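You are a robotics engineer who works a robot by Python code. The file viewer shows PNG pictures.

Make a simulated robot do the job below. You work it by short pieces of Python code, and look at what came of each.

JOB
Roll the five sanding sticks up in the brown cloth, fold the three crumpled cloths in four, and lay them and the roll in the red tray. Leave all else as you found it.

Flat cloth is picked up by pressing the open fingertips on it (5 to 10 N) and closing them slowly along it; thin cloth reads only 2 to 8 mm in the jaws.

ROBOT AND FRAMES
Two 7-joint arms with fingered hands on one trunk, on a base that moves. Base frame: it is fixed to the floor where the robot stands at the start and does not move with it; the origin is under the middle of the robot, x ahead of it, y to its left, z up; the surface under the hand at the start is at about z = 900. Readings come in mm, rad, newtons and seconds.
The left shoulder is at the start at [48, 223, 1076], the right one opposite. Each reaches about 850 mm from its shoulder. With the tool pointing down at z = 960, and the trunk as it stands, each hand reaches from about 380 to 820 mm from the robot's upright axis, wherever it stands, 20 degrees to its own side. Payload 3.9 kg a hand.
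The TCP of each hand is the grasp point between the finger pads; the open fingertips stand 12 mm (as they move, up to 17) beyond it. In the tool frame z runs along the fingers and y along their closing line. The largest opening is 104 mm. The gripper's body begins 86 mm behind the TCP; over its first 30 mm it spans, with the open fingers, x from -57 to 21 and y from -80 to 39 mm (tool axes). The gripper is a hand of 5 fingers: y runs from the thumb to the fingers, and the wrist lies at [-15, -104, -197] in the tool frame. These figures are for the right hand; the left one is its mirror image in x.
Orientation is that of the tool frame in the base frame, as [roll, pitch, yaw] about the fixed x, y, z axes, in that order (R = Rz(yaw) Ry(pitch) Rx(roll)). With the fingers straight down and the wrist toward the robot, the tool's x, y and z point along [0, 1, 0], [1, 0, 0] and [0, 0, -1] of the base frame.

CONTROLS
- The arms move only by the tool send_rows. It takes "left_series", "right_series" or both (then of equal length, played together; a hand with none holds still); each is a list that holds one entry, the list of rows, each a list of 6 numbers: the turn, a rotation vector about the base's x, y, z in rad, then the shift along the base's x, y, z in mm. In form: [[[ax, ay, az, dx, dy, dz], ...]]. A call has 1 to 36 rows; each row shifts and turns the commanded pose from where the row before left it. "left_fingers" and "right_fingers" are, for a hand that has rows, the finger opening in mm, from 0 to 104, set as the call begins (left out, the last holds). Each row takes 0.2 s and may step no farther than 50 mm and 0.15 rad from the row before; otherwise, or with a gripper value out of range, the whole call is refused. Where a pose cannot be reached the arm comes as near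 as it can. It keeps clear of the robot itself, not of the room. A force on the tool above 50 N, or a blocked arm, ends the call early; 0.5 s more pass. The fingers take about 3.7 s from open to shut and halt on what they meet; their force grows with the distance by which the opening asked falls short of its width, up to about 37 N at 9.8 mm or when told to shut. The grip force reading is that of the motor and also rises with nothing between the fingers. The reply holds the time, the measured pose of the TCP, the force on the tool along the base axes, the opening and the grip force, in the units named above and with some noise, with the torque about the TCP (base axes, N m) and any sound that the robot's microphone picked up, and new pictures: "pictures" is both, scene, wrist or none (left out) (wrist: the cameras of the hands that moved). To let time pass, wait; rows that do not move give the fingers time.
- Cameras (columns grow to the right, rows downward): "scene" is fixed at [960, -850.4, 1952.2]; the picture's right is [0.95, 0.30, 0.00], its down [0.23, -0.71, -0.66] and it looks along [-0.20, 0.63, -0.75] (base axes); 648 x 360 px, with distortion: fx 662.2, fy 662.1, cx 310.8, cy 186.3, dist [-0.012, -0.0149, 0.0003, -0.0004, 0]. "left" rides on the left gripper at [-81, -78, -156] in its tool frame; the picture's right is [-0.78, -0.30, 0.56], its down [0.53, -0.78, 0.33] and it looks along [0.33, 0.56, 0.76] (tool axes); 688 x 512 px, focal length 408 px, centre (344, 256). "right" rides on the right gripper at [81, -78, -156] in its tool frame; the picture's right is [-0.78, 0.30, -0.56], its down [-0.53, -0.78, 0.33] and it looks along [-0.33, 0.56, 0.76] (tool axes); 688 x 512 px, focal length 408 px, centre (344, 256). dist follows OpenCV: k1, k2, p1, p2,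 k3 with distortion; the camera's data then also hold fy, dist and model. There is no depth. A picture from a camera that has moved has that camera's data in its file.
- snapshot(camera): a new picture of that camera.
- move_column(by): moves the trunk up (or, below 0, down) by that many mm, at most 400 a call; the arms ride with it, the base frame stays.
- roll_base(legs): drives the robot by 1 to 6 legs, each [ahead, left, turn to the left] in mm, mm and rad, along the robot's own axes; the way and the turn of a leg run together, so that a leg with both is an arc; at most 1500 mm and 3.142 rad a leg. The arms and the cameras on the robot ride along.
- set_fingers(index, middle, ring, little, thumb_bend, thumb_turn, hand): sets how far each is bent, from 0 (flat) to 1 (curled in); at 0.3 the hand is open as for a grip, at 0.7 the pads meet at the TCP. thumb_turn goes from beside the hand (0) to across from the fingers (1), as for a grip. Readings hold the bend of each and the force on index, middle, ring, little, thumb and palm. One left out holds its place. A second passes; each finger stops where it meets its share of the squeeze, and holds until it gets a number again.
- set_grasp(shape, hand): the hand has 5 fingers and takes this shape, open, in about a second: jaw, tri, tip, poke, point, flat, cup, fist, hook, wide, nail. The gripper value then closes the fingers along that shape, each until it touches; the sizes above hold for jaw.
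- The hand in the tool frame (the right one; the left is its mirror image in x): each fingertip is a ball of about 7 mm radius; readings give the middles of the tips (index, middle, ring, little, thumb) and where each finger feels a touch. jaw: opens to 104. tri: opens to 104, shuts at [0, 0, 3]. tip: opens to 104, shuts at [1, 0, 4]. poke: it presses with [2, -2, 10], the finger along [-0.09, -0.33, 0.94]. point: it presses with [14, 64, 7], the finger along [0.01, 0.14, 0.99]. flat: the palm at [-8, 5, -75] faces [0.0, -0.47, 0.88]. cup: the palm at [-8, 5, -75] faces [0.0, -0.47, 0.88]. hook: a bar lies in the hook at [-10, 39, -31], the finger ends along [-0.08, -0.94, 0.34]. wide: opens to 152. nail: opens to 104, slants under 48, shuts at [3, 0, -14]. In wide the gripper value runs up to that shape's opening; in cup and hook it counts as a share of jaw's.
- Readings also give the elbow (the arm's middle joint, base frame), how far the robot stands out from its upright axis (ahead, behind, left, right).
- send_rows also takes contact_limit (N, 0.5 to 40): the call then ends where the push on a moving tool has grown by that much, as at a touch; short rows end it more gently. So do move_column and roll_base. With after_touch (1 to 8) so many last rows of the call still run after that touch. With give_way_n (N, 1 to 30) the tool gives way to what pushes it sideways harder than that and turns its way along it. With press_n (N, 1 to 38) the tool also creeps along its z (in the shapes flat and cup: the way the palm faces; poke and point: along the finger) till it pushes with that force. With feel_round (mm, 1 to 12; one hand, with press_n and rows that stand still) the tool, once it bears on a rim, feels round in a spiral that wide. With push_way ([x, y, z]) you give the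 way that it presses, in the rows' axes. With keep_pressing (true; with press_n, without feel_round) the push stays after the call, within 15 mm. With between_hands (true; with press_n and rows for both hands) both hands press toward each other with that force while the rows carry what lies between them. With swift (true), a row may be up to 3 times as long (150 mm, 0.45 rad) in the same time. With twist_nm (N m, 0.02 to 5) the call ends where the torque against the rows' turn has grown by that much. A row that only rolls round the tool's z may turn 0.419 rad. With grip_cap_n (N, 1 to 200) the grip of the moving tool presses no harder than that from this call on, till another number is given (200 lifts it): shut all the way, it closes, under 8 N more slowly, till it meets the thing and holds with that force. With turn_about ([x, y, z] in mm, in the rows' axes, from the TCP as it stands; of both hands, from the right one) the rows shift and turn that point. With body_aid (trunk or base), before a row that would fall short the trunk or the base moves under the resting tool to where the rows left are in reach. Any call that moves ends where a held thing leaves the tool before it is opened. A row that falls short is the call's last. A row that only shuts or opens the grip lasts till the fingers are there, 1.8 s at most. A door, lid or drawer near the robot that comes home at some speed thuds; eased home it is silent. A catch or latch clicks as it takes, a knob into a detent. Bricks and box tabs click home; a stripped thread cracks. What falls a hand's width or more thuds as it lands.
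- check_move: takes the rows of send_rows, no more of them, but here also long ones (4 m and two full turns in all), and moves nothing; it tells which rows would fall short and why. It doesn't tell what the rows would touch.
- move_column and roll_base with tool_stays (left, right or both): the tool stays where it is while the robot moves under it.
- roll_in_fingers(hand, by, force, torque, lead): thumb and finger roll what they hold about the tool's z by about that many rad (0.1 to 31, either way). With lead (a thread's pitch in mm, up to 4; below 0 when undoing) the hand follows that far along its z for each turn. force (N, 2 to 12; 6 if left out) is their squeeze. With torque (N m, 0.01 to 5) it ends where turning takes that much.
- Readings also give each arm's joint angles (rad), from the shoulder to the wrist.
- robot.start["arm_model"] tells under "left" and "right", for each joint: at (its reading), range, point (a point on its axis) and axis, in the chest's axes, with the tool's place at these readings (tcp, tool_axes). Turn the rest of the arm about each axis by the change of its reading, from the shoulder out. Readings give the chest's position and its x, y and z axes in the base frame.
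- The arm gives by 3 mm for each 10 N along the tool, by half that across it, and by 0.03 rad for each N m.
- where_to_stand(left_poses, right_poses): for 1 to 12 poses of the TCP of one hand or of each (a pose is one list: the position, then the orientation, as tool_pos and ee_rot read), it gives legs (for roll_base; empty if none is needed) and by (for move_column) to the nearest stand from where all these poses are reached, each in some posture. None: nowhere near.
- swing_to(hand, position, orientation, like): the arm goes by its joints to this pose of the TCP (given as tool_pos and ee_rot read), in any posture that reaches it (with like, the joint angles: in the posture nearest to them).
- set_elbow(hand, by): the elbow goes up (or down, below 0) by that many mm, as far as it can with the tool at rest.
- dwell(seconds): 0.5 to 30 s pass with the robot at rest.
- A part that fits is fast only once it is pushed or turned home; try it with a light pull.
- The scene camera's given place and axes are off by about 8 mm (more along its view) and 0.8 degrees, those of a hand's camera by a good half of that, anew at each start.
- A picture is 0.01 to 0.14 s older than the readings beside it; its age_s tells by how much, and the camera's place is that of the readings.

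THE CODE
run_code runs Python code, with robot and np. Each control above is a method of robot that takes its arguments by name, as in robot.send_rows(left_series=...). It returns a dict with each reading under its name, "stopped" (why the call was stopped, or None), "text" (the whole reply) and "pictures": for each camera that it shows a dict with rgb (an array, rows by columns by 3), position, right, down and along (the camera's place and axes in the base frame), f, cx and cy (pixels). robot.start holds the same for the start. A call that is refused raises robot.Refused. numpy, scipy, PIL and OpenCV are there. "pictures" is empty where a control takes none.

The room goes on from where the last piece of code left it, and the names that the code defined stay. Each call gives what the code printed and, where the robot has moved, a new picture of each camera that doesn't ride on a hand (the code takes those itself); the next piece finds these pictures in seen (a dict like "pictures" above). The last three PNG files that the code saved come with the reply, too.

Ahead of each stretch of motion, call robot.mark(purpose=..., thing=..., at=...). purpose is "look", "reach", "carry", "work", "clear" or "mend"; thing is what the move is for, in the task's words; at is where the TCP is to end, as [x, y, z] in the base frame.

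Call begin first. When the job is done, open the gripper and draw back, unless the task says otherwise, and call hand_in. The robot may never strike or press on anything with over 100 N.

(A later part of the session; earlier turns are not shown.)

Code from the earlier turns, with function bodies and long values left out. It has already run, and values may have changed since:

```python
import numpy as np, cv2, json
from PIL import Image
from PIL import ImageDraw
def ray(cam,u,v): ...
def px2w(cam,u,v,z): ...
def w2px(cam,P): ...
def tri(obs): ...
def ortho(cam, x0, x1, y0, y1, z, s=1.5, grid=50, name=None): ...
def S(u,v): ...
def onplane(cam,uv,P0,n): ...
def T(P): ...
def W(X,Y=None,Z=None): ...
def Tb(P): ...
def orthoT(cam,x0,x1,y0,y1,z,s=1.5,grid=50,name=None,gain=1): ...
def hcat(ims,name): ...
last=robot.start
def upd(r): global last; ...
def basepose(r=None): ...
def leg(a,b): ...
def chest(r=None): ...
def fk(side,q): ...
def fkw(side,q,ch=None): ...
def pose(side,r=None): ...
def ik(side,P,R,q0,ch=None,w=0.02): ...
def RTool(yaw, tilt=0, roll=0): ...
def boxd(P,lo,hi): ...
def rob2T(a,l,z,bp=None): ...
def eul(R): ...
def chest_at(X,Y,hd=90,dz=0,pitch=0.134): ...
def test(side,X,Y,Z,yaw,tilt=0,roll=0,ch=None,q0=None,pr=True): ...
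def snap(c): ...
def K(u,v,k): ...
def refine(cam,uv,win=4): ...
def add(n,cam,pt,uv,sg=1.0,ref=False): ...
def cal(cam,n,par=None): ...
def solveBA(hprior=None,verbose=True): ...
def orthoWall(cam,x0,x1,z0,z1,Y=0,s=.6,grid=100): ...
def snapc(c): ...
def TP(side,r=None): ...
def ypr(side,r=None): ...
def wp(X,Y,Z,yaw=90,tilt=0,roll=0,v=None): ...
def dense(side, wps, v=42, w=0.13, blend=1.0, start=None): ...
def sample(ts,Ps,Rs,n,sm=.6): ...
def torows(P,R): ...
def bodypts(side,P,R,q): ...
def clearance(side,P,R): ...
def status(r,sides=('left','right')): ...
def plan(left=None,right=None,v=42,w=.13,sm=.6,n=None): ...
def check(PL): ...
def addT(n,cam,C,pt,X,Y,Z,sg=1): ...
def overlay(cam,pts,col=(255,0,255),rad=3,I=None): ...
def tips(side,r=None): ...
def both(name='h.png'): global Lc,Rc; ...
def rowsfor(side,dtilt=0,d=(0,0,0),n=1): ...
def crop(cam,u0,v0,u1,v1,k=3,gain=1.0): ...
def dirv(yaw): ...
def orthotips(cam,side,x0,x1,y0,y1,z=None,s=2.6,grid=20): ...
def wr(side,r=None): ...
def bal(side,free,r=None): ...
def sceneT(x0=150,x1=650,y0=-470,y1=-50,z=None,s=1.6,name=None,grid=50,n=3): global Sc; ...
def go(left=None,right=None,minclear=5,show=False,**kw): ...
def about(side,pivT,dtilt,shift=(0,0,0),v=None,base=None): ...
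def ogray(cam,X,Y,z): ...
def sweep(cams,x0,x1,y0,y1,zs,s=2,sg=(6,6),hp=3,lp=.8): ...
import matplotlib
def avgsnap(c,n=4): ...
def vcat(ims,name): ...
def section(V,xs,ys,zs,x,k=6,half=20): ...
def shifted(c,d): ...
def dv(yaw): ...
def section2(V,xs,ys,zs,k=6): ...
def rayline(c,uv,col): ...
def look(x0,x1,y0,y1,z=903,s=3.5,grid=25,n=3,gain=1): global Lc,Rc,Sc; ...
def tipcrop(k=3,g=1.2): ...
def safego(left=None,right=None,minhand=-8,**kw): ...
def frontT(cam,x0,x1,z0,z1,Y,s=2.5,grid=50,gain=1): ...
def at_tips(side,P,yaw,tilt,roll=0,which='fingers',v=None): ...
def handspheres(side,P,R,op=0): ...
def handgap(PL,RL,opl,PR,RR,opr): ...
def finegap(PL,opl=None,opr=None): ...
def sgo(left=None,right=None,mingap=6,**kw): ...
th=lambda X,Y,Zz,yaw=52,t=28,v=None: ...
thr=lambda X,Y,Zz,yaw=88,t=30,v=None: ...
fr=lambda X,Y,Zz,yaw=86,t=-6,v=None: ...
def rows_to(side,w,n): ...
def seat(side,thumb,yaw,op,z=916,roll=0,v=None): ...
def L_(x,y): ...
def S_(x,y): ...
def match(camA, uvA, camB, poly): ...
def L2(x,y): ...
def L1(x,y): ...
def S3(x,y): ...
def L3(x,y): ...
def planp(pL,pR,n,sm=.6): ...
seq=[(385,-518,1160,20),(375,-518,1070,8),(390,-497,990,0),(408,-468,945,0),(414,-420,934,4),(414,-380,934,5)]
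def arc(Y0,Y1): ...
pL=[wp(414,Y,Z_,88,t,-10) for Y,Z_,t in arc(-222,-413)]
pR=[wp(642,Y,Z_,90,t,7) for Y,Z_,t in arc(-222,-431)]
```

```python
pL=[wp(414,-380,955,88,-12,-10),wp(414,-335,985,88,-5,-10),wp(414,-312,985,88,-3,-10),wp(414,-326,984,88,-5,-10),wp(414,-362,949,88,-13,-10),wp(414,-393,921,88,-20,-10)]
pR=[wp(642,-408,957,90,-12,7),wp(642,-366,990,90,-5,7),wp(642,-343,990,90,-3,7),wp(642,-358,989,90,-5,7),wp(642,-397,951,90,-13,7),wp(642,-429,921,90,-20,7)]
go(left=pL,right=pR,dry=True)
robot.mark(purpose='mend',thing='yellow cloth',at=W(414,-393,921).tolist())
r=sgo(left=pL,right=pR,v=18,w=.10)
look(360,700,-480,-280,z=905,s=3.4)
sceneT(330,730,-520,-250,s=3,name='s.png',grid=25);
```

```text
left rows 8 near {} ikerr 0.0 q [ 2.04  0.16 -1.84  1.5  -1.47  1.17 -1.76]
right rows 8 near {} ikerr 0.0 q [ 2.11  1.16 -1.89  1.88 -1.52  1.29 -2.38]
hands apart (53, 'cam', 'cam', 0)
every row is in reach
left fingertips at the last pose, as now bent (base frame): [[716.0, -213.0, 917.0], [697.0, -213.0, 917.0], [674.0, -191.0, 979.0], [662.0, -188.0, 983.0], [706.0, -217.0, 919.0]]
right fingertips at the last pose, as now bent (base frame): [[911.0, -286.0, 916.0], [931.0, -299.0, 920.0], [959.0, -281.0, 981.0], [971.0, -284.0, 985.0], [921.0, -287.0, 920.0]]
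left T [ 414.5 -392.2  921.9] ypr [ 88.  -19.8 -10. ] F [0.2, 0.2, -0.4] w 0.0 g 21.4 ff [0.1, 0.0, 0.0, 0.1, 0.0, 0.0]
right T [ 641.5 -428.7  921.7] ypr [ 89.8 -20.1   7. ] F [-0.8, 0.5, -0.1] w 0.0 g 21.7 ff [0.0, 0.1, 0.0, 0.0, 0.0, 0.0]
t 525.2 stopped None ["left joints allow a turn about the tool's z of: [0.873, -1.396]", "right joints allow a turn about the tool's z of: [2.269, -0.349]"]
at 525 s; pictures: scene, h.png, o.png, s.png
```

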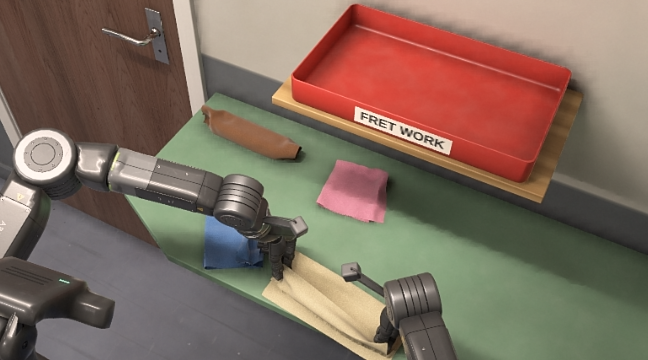

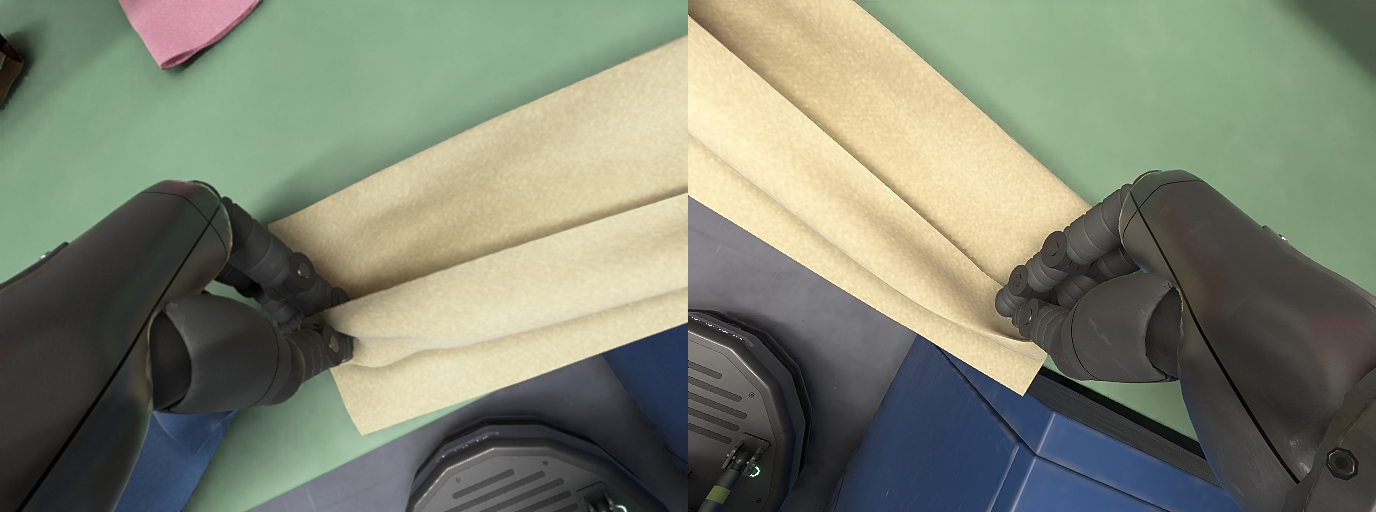

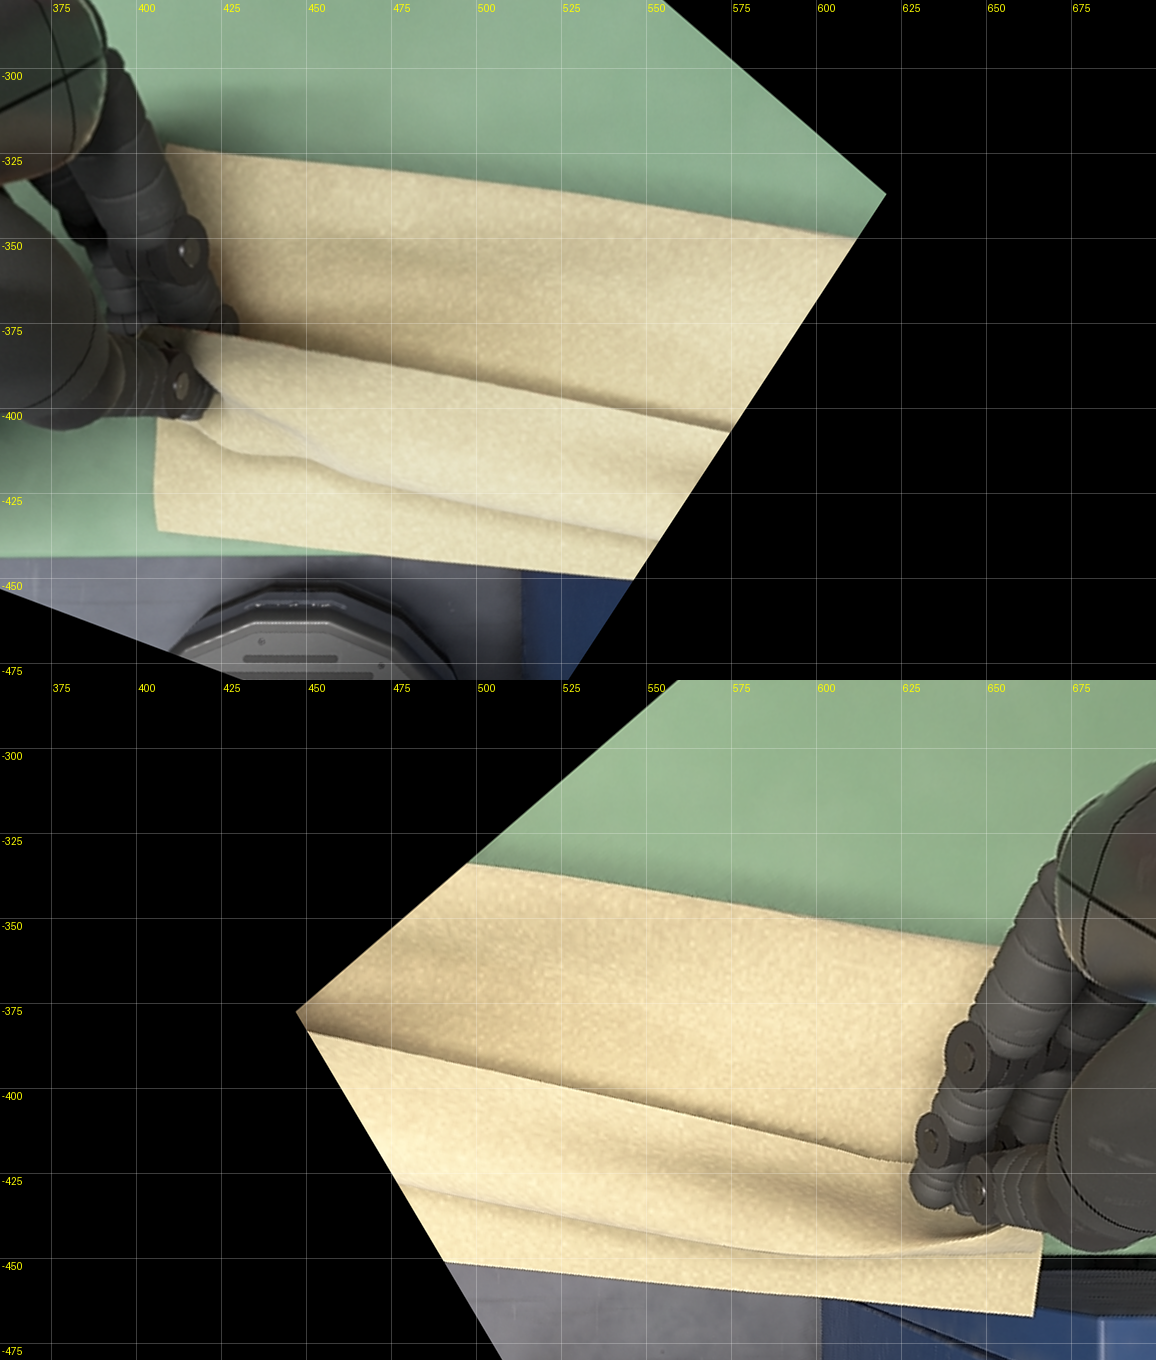

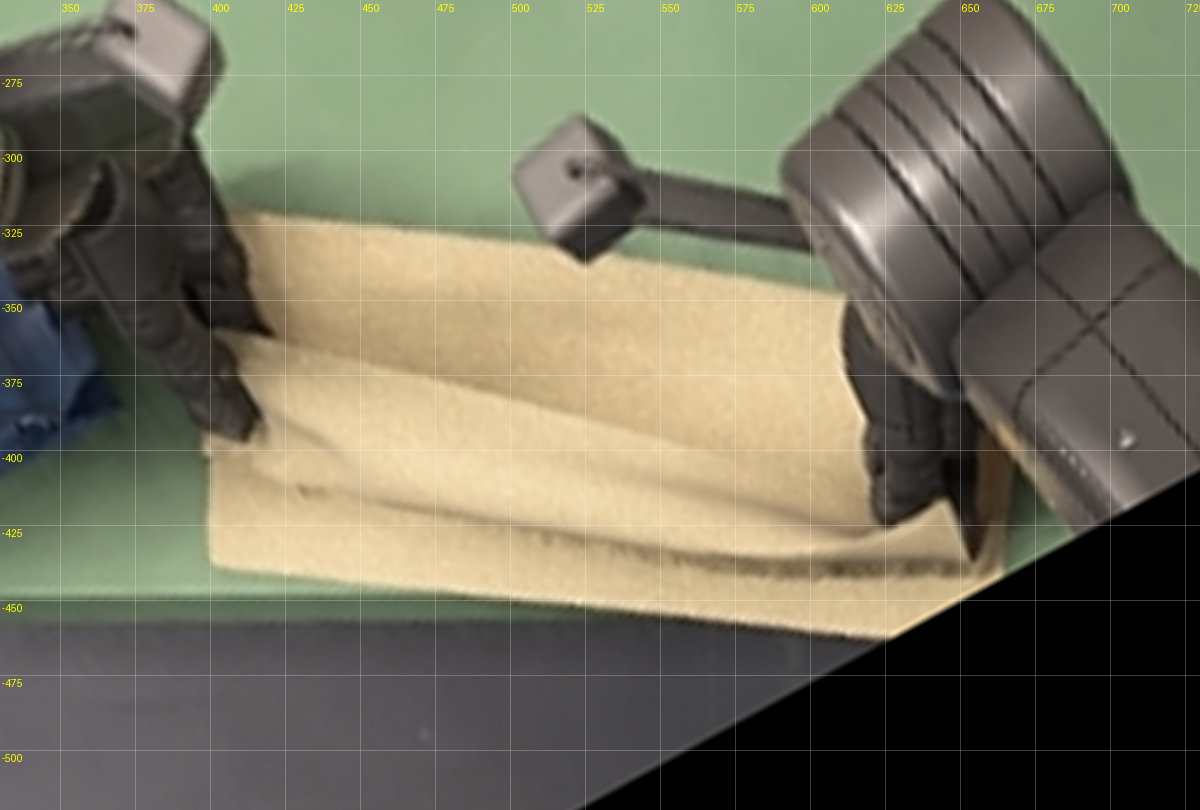

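```python
for tl in (25,32,40):
    sL=[(-350,960,-5),(-305,978,10),(-285,968,18),(-312,975,tl-8),(-350,940,tl-3),(-377,924,tl),(-400,922,tl)]
    sR=[(-385,960,-5),(-338,980,10),(-312,968,18),(-340,976,tl-8),(-380,941,tl-3),(-407,924,tl),(-436,922,tl)]
    pL=[wp(414,Y,Z_,84,t,-8) for Y,Z_,t in sL]+[wp(414,-445,930,84,tl,-8)]; pR=[wp(642,Y,Z_,84,t,4) for Y,Z_,t in sR]+[wp(642,-480,930,84,tl,4)]
    print(tl); go(left=pL,right=pR,dry=True); test('right',642,-480,930,84,tl,4)
```

```text
25
left rows 12 near {} ikerr 0.0 q [ 2.1   0.13 -1.95  2.18 -2.49  1.47 -0.94]
right rows 12 near {'can': (-19, 'elbow', 12), 'wallbox': (14, 'elbow', 12)} ikerr 36.0 q [ 1.93  1.63 -1.82  2.5  -2.49  0.97 -1.89]
hands apart (38, 'cam', 'cam', 5)
right hand would fall short: row 11, 12 (row 11: joint 4 at its end (1 is at the shoulder); short by 25.0 mm and 0.0 rad; the last pose is in reach with the trunk moved by 100.0 mm; with body_aid the robot looks for a place from which the rows are in reach)
left fingertips at the last pose, as now bent (base frame): [[707.0, -263.0, 929.0], [688.0, -261.0, 926.0], [655.0, -285.0, 983.0], [642.0, -284.0, 986.0], [696.0, -267.0, 926.0]]
right fingertips at the last pose, as now bent (base frame): [[904.0, -332.0, 928.0], [921.0, -348.0, 926.0], [933.0, -381.0, 986.0], [944.0, -388.0, 989.0], [91
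right (642, -480, 930, 84, 25, 4) [ 2.05  1.64 -1.93  2.5  -2.48  0.97 -1.9 ] err 19.4 0.083 elbow [ 892. -844. 1071.] wrist [ 674. -633. 1073.]
32
left rows 12 near {} ikerr 0.0 q [ 2.04  0.1  -1.98  2.21 -2.65  1.6  -0.9 ]
right rows 12 near {'can': (-13, 'elbow', 10), 'wallbox': (14, 'elbow', 11)} ikerr 50.0 q [ 1.51  1.69 -1.54  2.5  -2.78  0.79 -1.73]
hands apart (38, 'cam', 'cam', 5)
right hand would fall short: row 10, 11, 12 (row 10: joint 4, 5 at its end (1 is at the shoulder); short by 7.0 mm and 0.0 rad; the last pose is in reach with the trunk moved by 100.0 mm; with body_aid the robot looks for a place from which the rows are in reach)
left fingertips at the last pose, as now bent (base frame): [[707.0, -263.0, 929.0], [688.0, -260.0, 927.0], [653.0, -291.0, 979.0], [640.0, -290.0, 982.0], [696.0, -266.0, 926.0]]
right fingertips at the last pose, as now bent (base frame): [[904.0, -332.0, 929.0], [922.0, -347.0, 925.0], [931.0, -387.0, 982.0], [942.0, -394.0, 984.0
right (642, -480, 930, 84, 32, 4) [ 2.04  1.71 -2.04  2.5  -2.73  0.82 -1.82] err 27.9 0.111 elbow [ 891. -866. 1061.] wrist [ 686. -643. 1046.]
40
left rows 14 near {} ikerr 0.0 q [ 1.99  0.06 -2.03  2.23 -2.82  1.73 -0.87]
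right rows 14 near {'cab': (-62, 'elbow', 11), 'can': (-2, 'elbow', 10), 'wallbox': (30, 'elbow', 9), 'scale': (-22, 'elbow', 10)} ikerr 56.5 q [-0.04  0.44  0.47  2.5  -2.49  1.05 -2.99]
hands apart (38, 'cam', 'cam', 6)
right hand would fall short: row 12, 13, 14 (row 12: joint 4, 5 at its end (1 is at the shoulder); short by 19.0 mm and 0.0 rad; the last pose is in reach with the trunk moved by 100.0 mm; with body_aid the robot looks for a place from which the rows are in reach)
left fingertips at the last pose, as now bent (base frame): [[707.0, -263.0, 930.0], [688.0, -260.0, 927.0], [651.0, -297.0, 973.0], [638.0, -297.0, 976.0], [696.0, -266.0, 926.0]]
right fingertips at the last pose, as now bent (base frame): [[904.0, -332.0, 930.0], [922.0, -347.0, 925.0], [929.0, -394.0, 976.0], [940.0, -401.0, 978.
right (642, -480, 930, 84, 40, 4) [ 2.55  1.99 -2.56  2.5  -2.85  0.68 -2.05] err 29.8 0.143 elbow [ 868. -912.  975.] wrist [ 701. -662. 1012.]
at 525 s; pictures: scene
```

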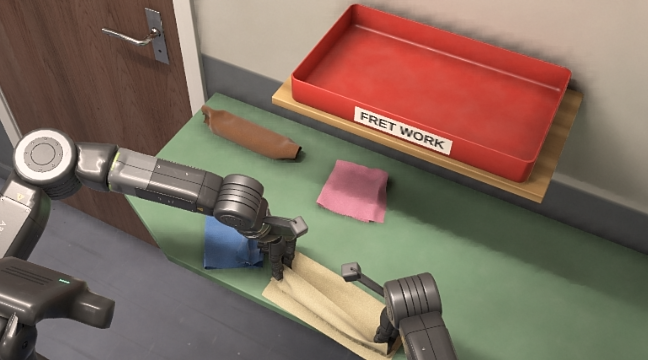

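```python
bp=basepose(); print(bp)
def clr(side,w_,ch=None,q0=None):
    q,e,er=ik(side,w_[0],w_[1],np.array(last[side+'_joint angles']) if q0 is None else q0,ch)
    try: b=bodypts(side,w_[0],w_[1],q,ch)
    except TypeError:
        b=None
    return q,e,er,b
for dz in (0,60,100,140):
    ch=chest_at(bp[0],bp[1],90,dz)
    for a in [(642,-436,922,84,15,4),(642,-436,922,84,30,4),(642,-475,930,84,30,4),(642,-312,968,84,18,4)]:
        print(dz,end=' '); test('right',*a,ch=ch)
```

```text
[ 338.43102766 -892.49285124    1.56549556]
0 right (642, -436, 922, 84, 15, 4) [ 2.07  1.46 -1.92  2.4  -2.36  1.09 -1.87] err 0.0 0.0 elbow [ 884. -787. 1090.] wrist [ 655. -590. 1084.]
0 right (642, -436, 922, 84, 30, 4) [ 1.82  1.54 -1.85  2.5  -2.85  1.01 -1.64] err 1.1 0.01 elbow [ 888. -812. 1075.] wrist [ 652. -624. 1042.]
0 right (642, -475, 930, 84, 30, 4) [ 2.05  1.69 -2.    2.5  -2.64  0.87 -1.86] err 23.8 0.097 elbow [ 888. -857. 1062.] wrist [ 681. -637. 1055.]
0 right (642, -312, 968, 84, 18, 4) [ 2.05  1.17 -1.84  1.98 -2.24  0.98 -1.97] err 0.0 0.0 elbow [ 855. -701. 1121.] wrist [ 654. -474. 1122.]
60 right (642, -436, 922, 84, 15, 4) [ 1.91  1.44 -2.    2.38 -2.62  1.   -1.72] err 0.0 0.0 elbow [ 884. -780. 1141.] wrist [ 655. -590. 1084.]
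60 right (642, -436, 922, 84, 30, 4) [-0.01  0.64  0.14  2.45 -2.85  1.14 -2.6 ] err 0.1 0.001 elbow [ 758. -857.  876.] wrist [ 651. -626. 1040.]
60 right (642, -475, 930, 84, 30, 4) [ 2.42  1.78 -2.56  2.5  -2.85  0.84 -1.85] err 14.0 0.107 elbow [ 884. -872. 1087.] wrist [ 680. -649. 1064.]
60 right (642, -312, 968, 84, 18, 4) [ 1.9   1.17 -1.85  1.99 -2.43  0.91 -1.85] err 0.0 0.0 elbow [ 855. -697. 1159.] wrist [ 654. -474. 1122.]
100 right (642, -436, 922, 84, 15, 4) [ 1.77  1.41 -2.02  2.34 -2.79  0.95 -1.61] err 0.0 0.0 elbow [ 881. -770. 1173.] wrist [ 655. -590. 1084.]
100 right (642, -436, 922, 84, 30, 4) [-0.05  0.34  0.22  2.39 -2.85  1.06 -2.92] err 0.1 0.001 elbow [ 674. -877.  871.] wrist [ 651. -626. 1039.]
100 right (642, -475, 930, 84, 30, 4) [ 2.35  1.8  -2.56  2.48 -2.85  0.78 -1.87] err 23.1 0.161 elbow [ 883. -880. 1126.] wrist [ 687. -652. 1087.]
100 right (642, -312, 968, 84, 18, 4) [ 1.78  1.16 -1.84  1.97 -2.56  0.87 -1.77] err 0.0 0.0 elbow [ 854. -693. 1183.] wrist [ 654. -474. 1122.]
140 right (642, -436, 922, 84, 15, 4) [ 0.45  1.3  -0.72  2.28 -2.85  0.99 -1.84] err 0.4 0.005 elbow [ 873. -795. 1127.] wrist [ 655. -589. 1085.]
140 right (642, -436, 922, 84, 30, 4) [-0.12  0.28  0.22  2.31 -2.85  0.91 -2.99] err 0.7 0.009 elbow [ 656. -899.  909.] wrist [ 654. -626. 1040.]
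140 right (642, -475, 930, 84, 30, 4) [ 2.26  1.76 -2.56  2.4  -2.85  0.68 -1.85] err 33.5 0.232 elbow [ 885. -874. 1177.] wrist [ 701. -644. 1105.]
140 right (642, -312, 968, 84, 18, 4) [ 1.66  1.15 -1.83  1.94 -2.69  0.83 -1.69] err 0.0 0.0 elbow [ 851. -688. 1205.] wrist [ 654. -474. 1122.]
at 525 s; pictures: none, as the robot has not moved
```

```python
sL=[(-350,960,-5),(-305,978,10),(-285,968,18),(-312,975,22),(-350,940,26),(-377,924,28)]
sR=[(-385,960,-7),(-338,980,5),(-312,968,12),(-340,976,14),(-380,941,16),(-407,924,17)]
pL=[wp(414,Y,Z_,86,t,-8) for Y,Z_,t in sL]; pR=[wp(642,Y,Z_,86,t,5) for Y,Z_,t in sR]
go(left=pL,right=pR,dry=True)
PL=plan(pL,pR,18,.09); print([round(float(np.linalg.norm(a-b))) for a,b in zip(PL['left'][0],PL['right'][0])])
r=sgo(left=pL,right=pR,v=18,w=.09)
look(360,700,-480,-280,z=905,s=3.4)
sceneT(330,730,-520,-250,s=3,name='s.png',grid=25);
```

```text
left rows 10 near {} ikerr 0.0 q [ 2.07  0.14 -2.02  2.   -2.58  1.34 -0.98]
right rows 10 near {'can': (33, 'elbow', 10), 'wallbox': (22, 'elbow', 10)} ikerr 0.0 q [ 2.05  1.4  -1.94  2.3  -2.39  0.98 -1.88]
hands apart (41, 'cam', 'cam', 3)
every row is in reach
left fingertips at the last pose, as now bent (base frame): [[720.0, -196.0, 923.0], [700.0, -194.0, 920.0], [667.0, -222.0, 975.0], [654.0, -222.0, 978.0], [709.0, -200.0, 920.0]]
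right fingertips at the last pose, as now bent (base frame): [[917.0, -261.0, 922.0], [935.0, -276.0, 920.0], [951.0, -300.0, 983.0], [963.0, -307.0, 986.0], [926.0, -266.0, 925.0]]
[230, 230, 230, 230, 231, 231, 230, 230, 230, 230, 230, 230, 230, 230, 230, 230, 230, 230]
left T [ 413.6 -377.8  923.4] ypr [85.7 27.5 -7.9] F [-0.7, 1.0, -0.7] w 0.0 g 21.7 ff [0.0, 0.0, 0.0, 0.1, 0.1, 0.0]
right T [ 643.1 -406.7  923.6] ypr [86.2 17.   4.8] F [-0.5, 0.1, 0.2] w 0.0 g 21.9 ff [0.0, 0.0, 0.0, 0.0, 0.0, 0.1]
t 528.8 stopped None ["left joints allow a turn about the tool's z of: [2.094, -5.411]", "right joints allow a turn about the tool's z of: [5.411, -0.524]"]
at 529 s; pictures: scene, h.png, o.png, s.png
```

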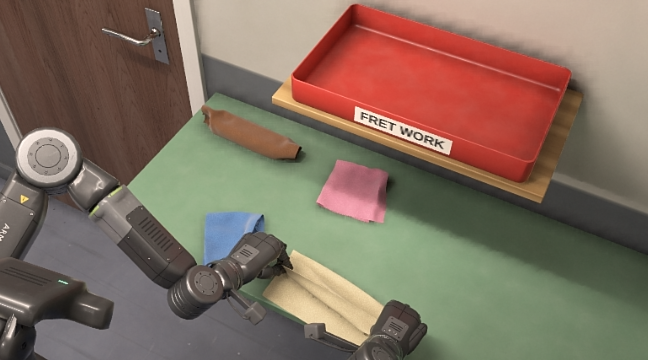

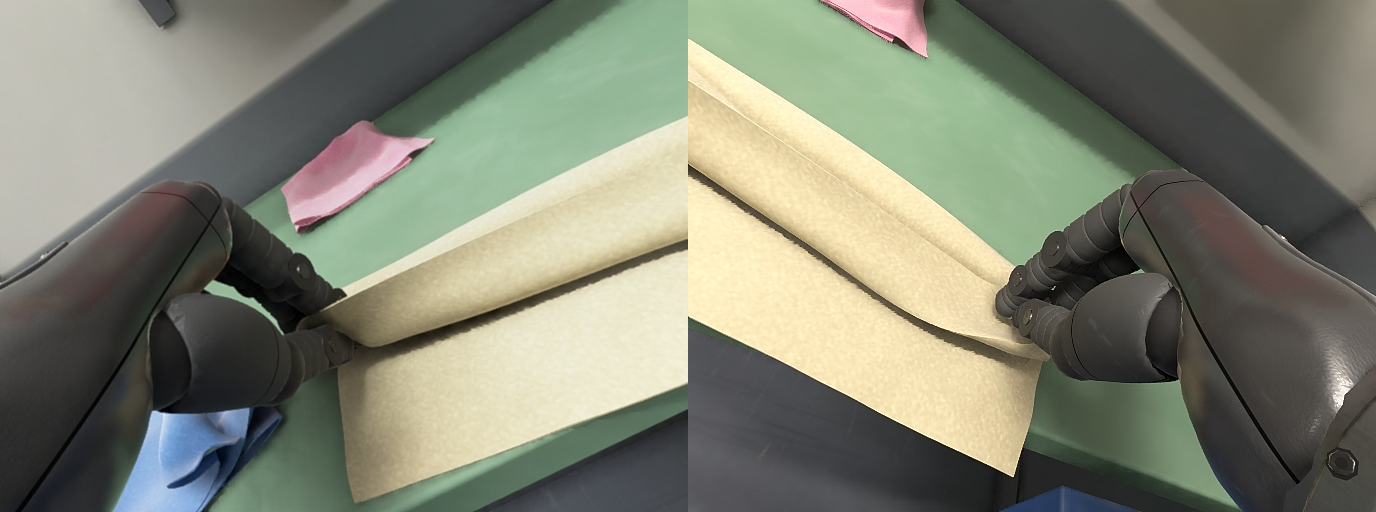

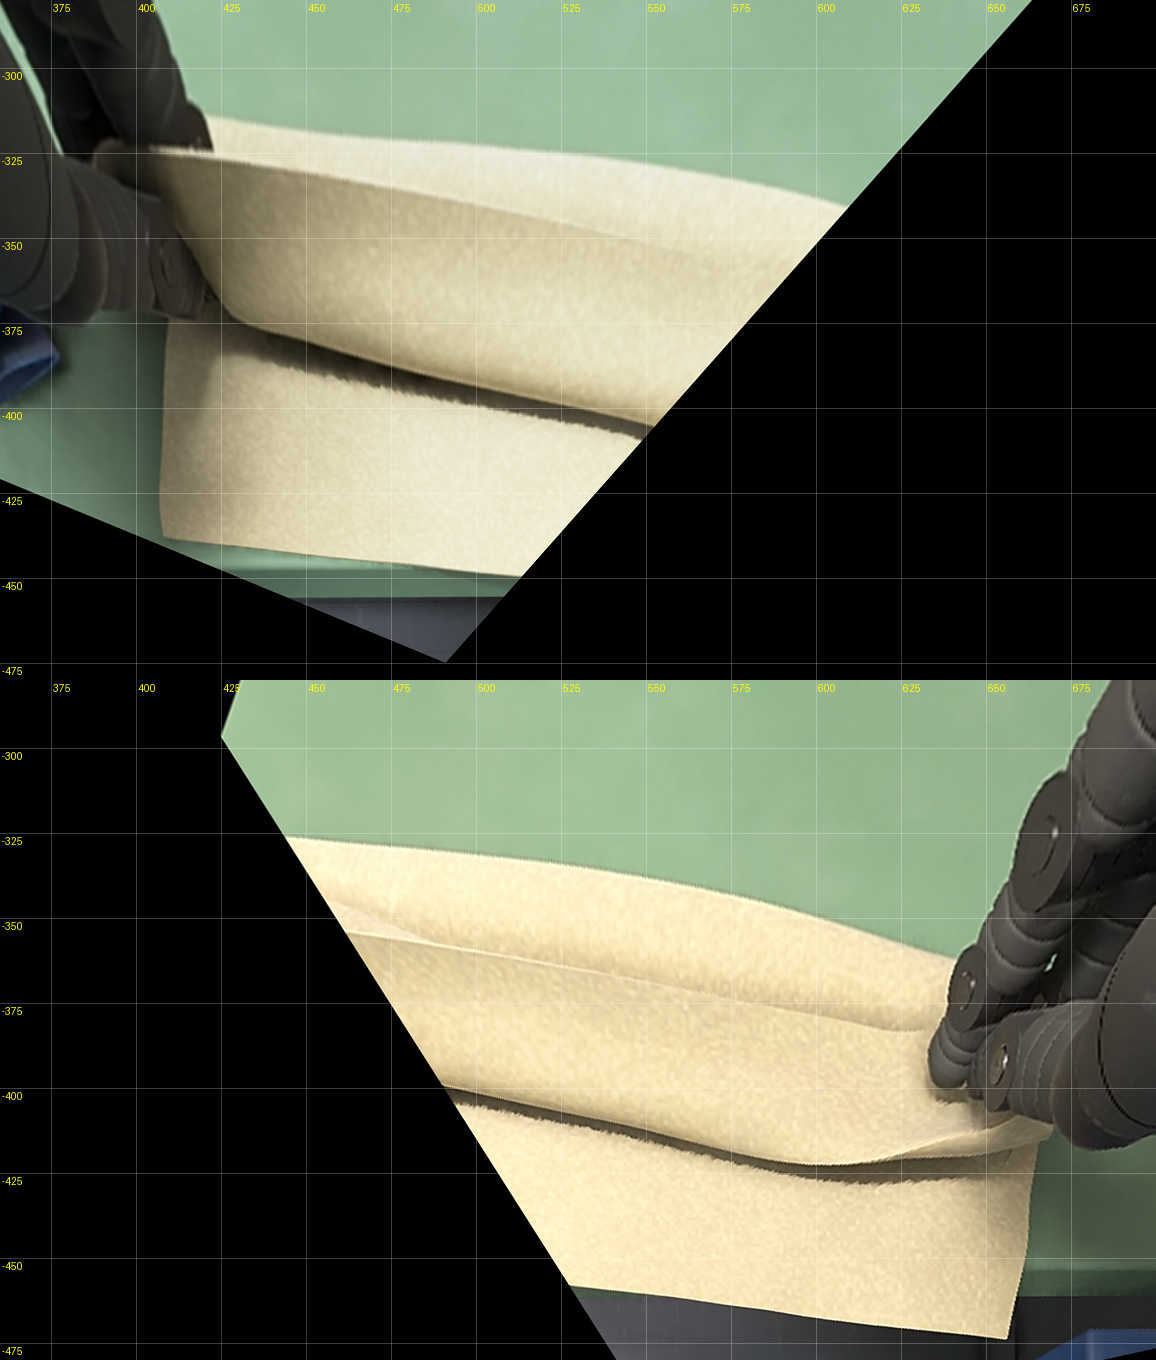

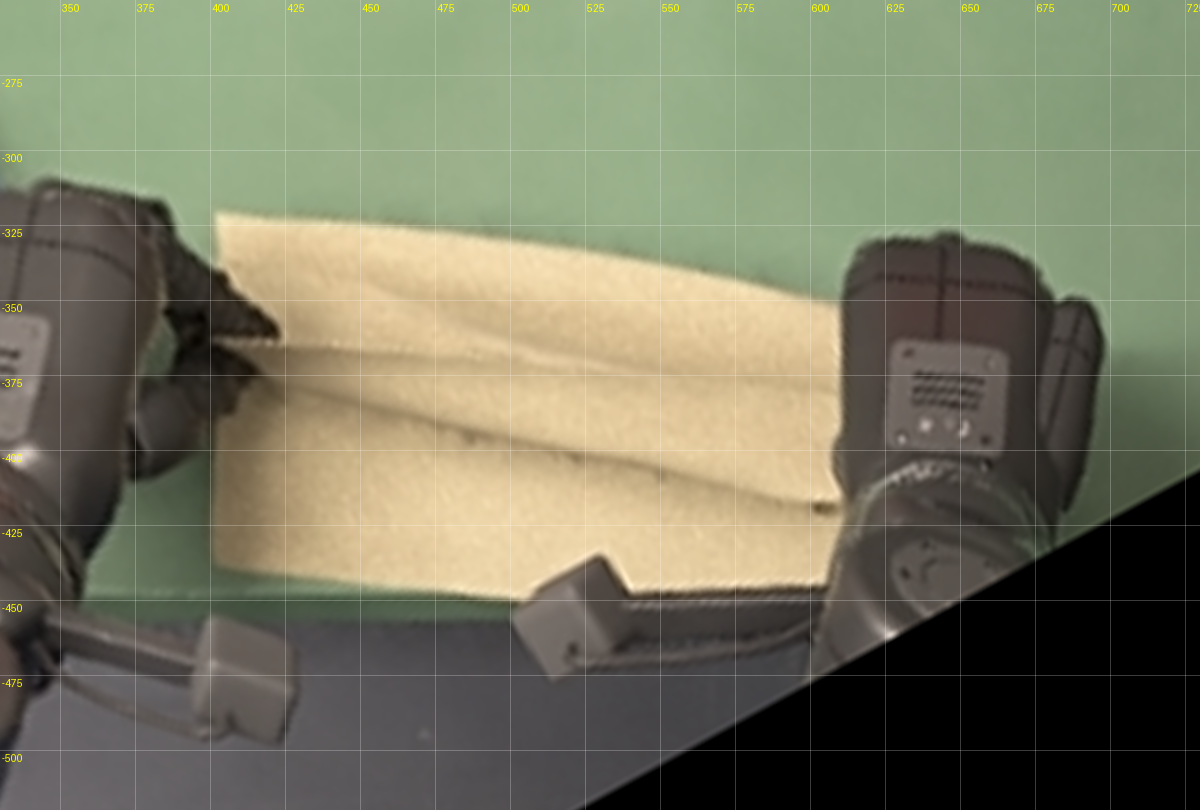

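```python
Lc=cal(avgsnap('left',8),'left'); Rc=cal(avgsnap('right',8),'right')
hcat([crop(Lc,300,100,688,512,2.2,0.6),crop(Rc,0,30,388,490,2.2,0.55)],'c.png')
zs=np.arange(898,950,1.5)
V,xs,ys=sweep([Lc,Rc],450,610,-470,-310,zs,s=2,sg=(14,3))
import matplotlib; matplotlib.use('Agg')
```

```text
Traceback (most recent call last):
  File "code201", line 5, in <module>
    import matplotlib; matplotlib.use('Agg')
    ^^^^^^^^^^^^^^^^^
ModuleNotFoundError: No module named 'matplotlib'
at 529 s; pictures: c.png
```

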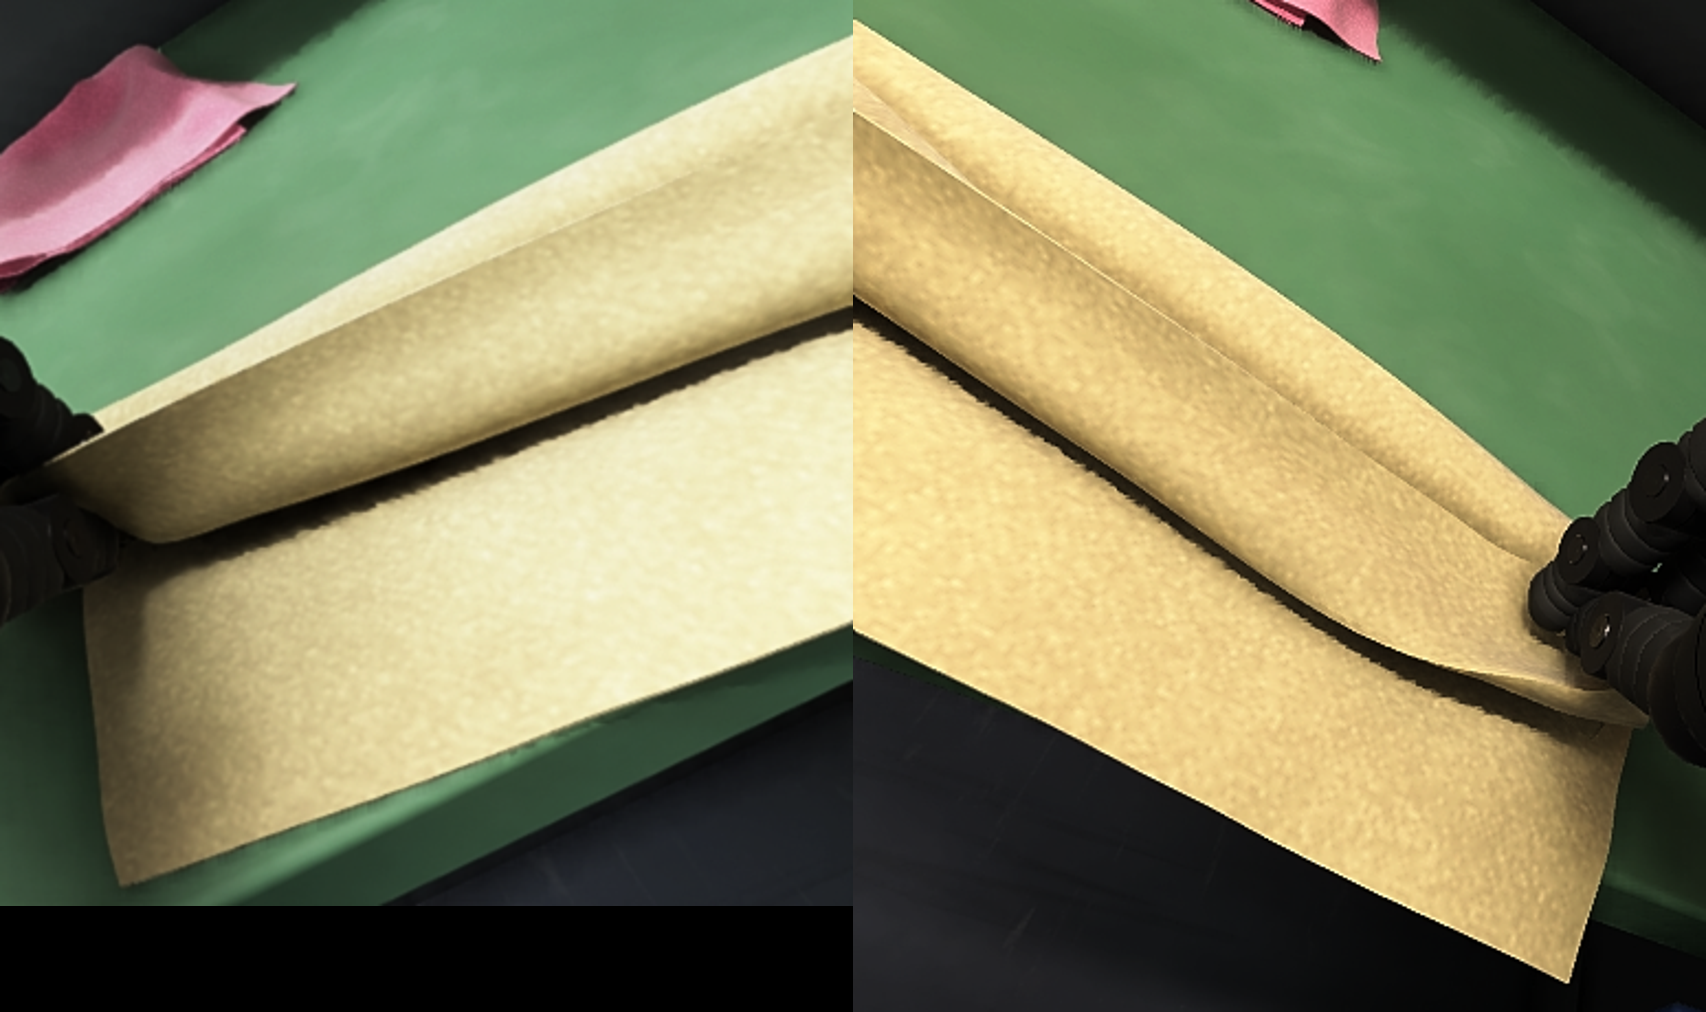

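```python
ims=[]
for X in (480,510,540,570):
    j=int((X-450)*2); sl=V[:,:,max(0,j-10):j+10].mean(2)[::-1]  # z x Y
    im=np.clip(sl/0.6,0,1)*255; I=Image.fromarray(im.astype(np.uint8)).resize((sl.shape[1]*4,int(len(zs)*1.5*8)),Image.BICUBIC).convert('RGB')
    d=ImageDraw.Draw(I)
    for Y in range(-320,-470,-20): d.text(((-310-Y)*8,2),str(Y),fill='yellow'); d.line([((-310-Y)*8,0),((-310-Y)*8,8)],fill='yellow')
    for z in range(900,950,10): d.text((2,(zs[-1]+.75-z)*8),f'{z} X{X}',fill='yellow')
    ims.append(I)
vcat(ims,'c.png')
```

```text
at 529 s; pictures: c.png
```

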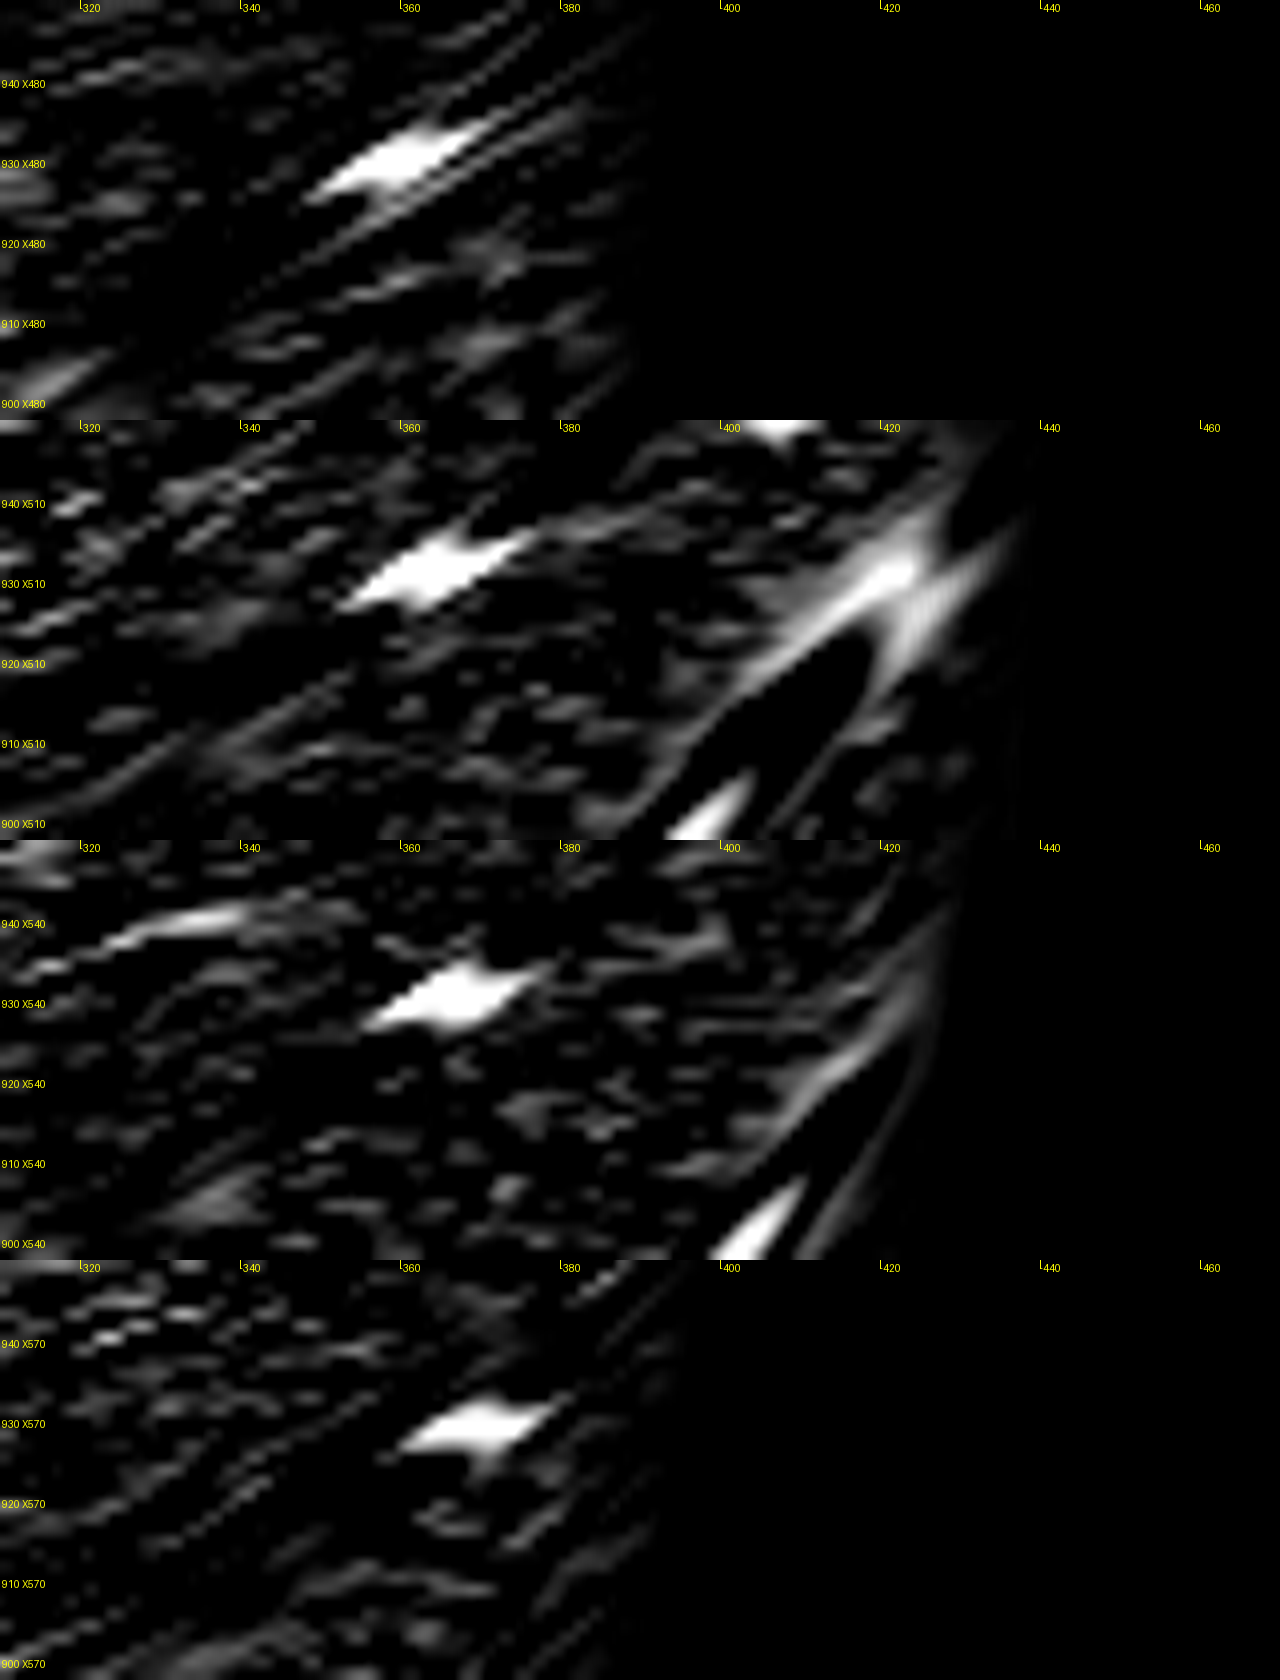

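```python
robot.mark(purpose='work',thing='yellow cloth',at=W(414,-396,922).tolist())
r=sgo(left=[wp(413,-396,922,86,32,-8)],right=[wp(644,-424,922,86,19,5)],v=8,w=.05,n=5)
look(360,700,-480,-280,z=905,s=3.4)
sceneT(330,730,-520,-250,s=3,name='s.png',grid=25);
```

```text
left T [ 413.5 -396.2  921.7] ypr [86.1 32.4 -8.1] F [-1.0, 0.9, -0.8] w 0.0 g 22.0 ff [0.0, 0.1, 0.0, 0.1, 0.0, 0.0]
right T [ 643.4 -424.4  921.7] ypr [86.1 19.   5.2] F [-0.6, 0.5, -0.1] w 0.0 g 22.1 ff [0.0, 0.1, 0.0, 0.1, 0.1, 0.0]
t 530.3 stopped None ["left joints allow a turn about the tool's z of: [0.349, -5.411]", "right joints allow a turn about the tool's z of: [5.411, -0.524]"]
at 530 s; pictures: scene, h.png, o.png, s.png
```

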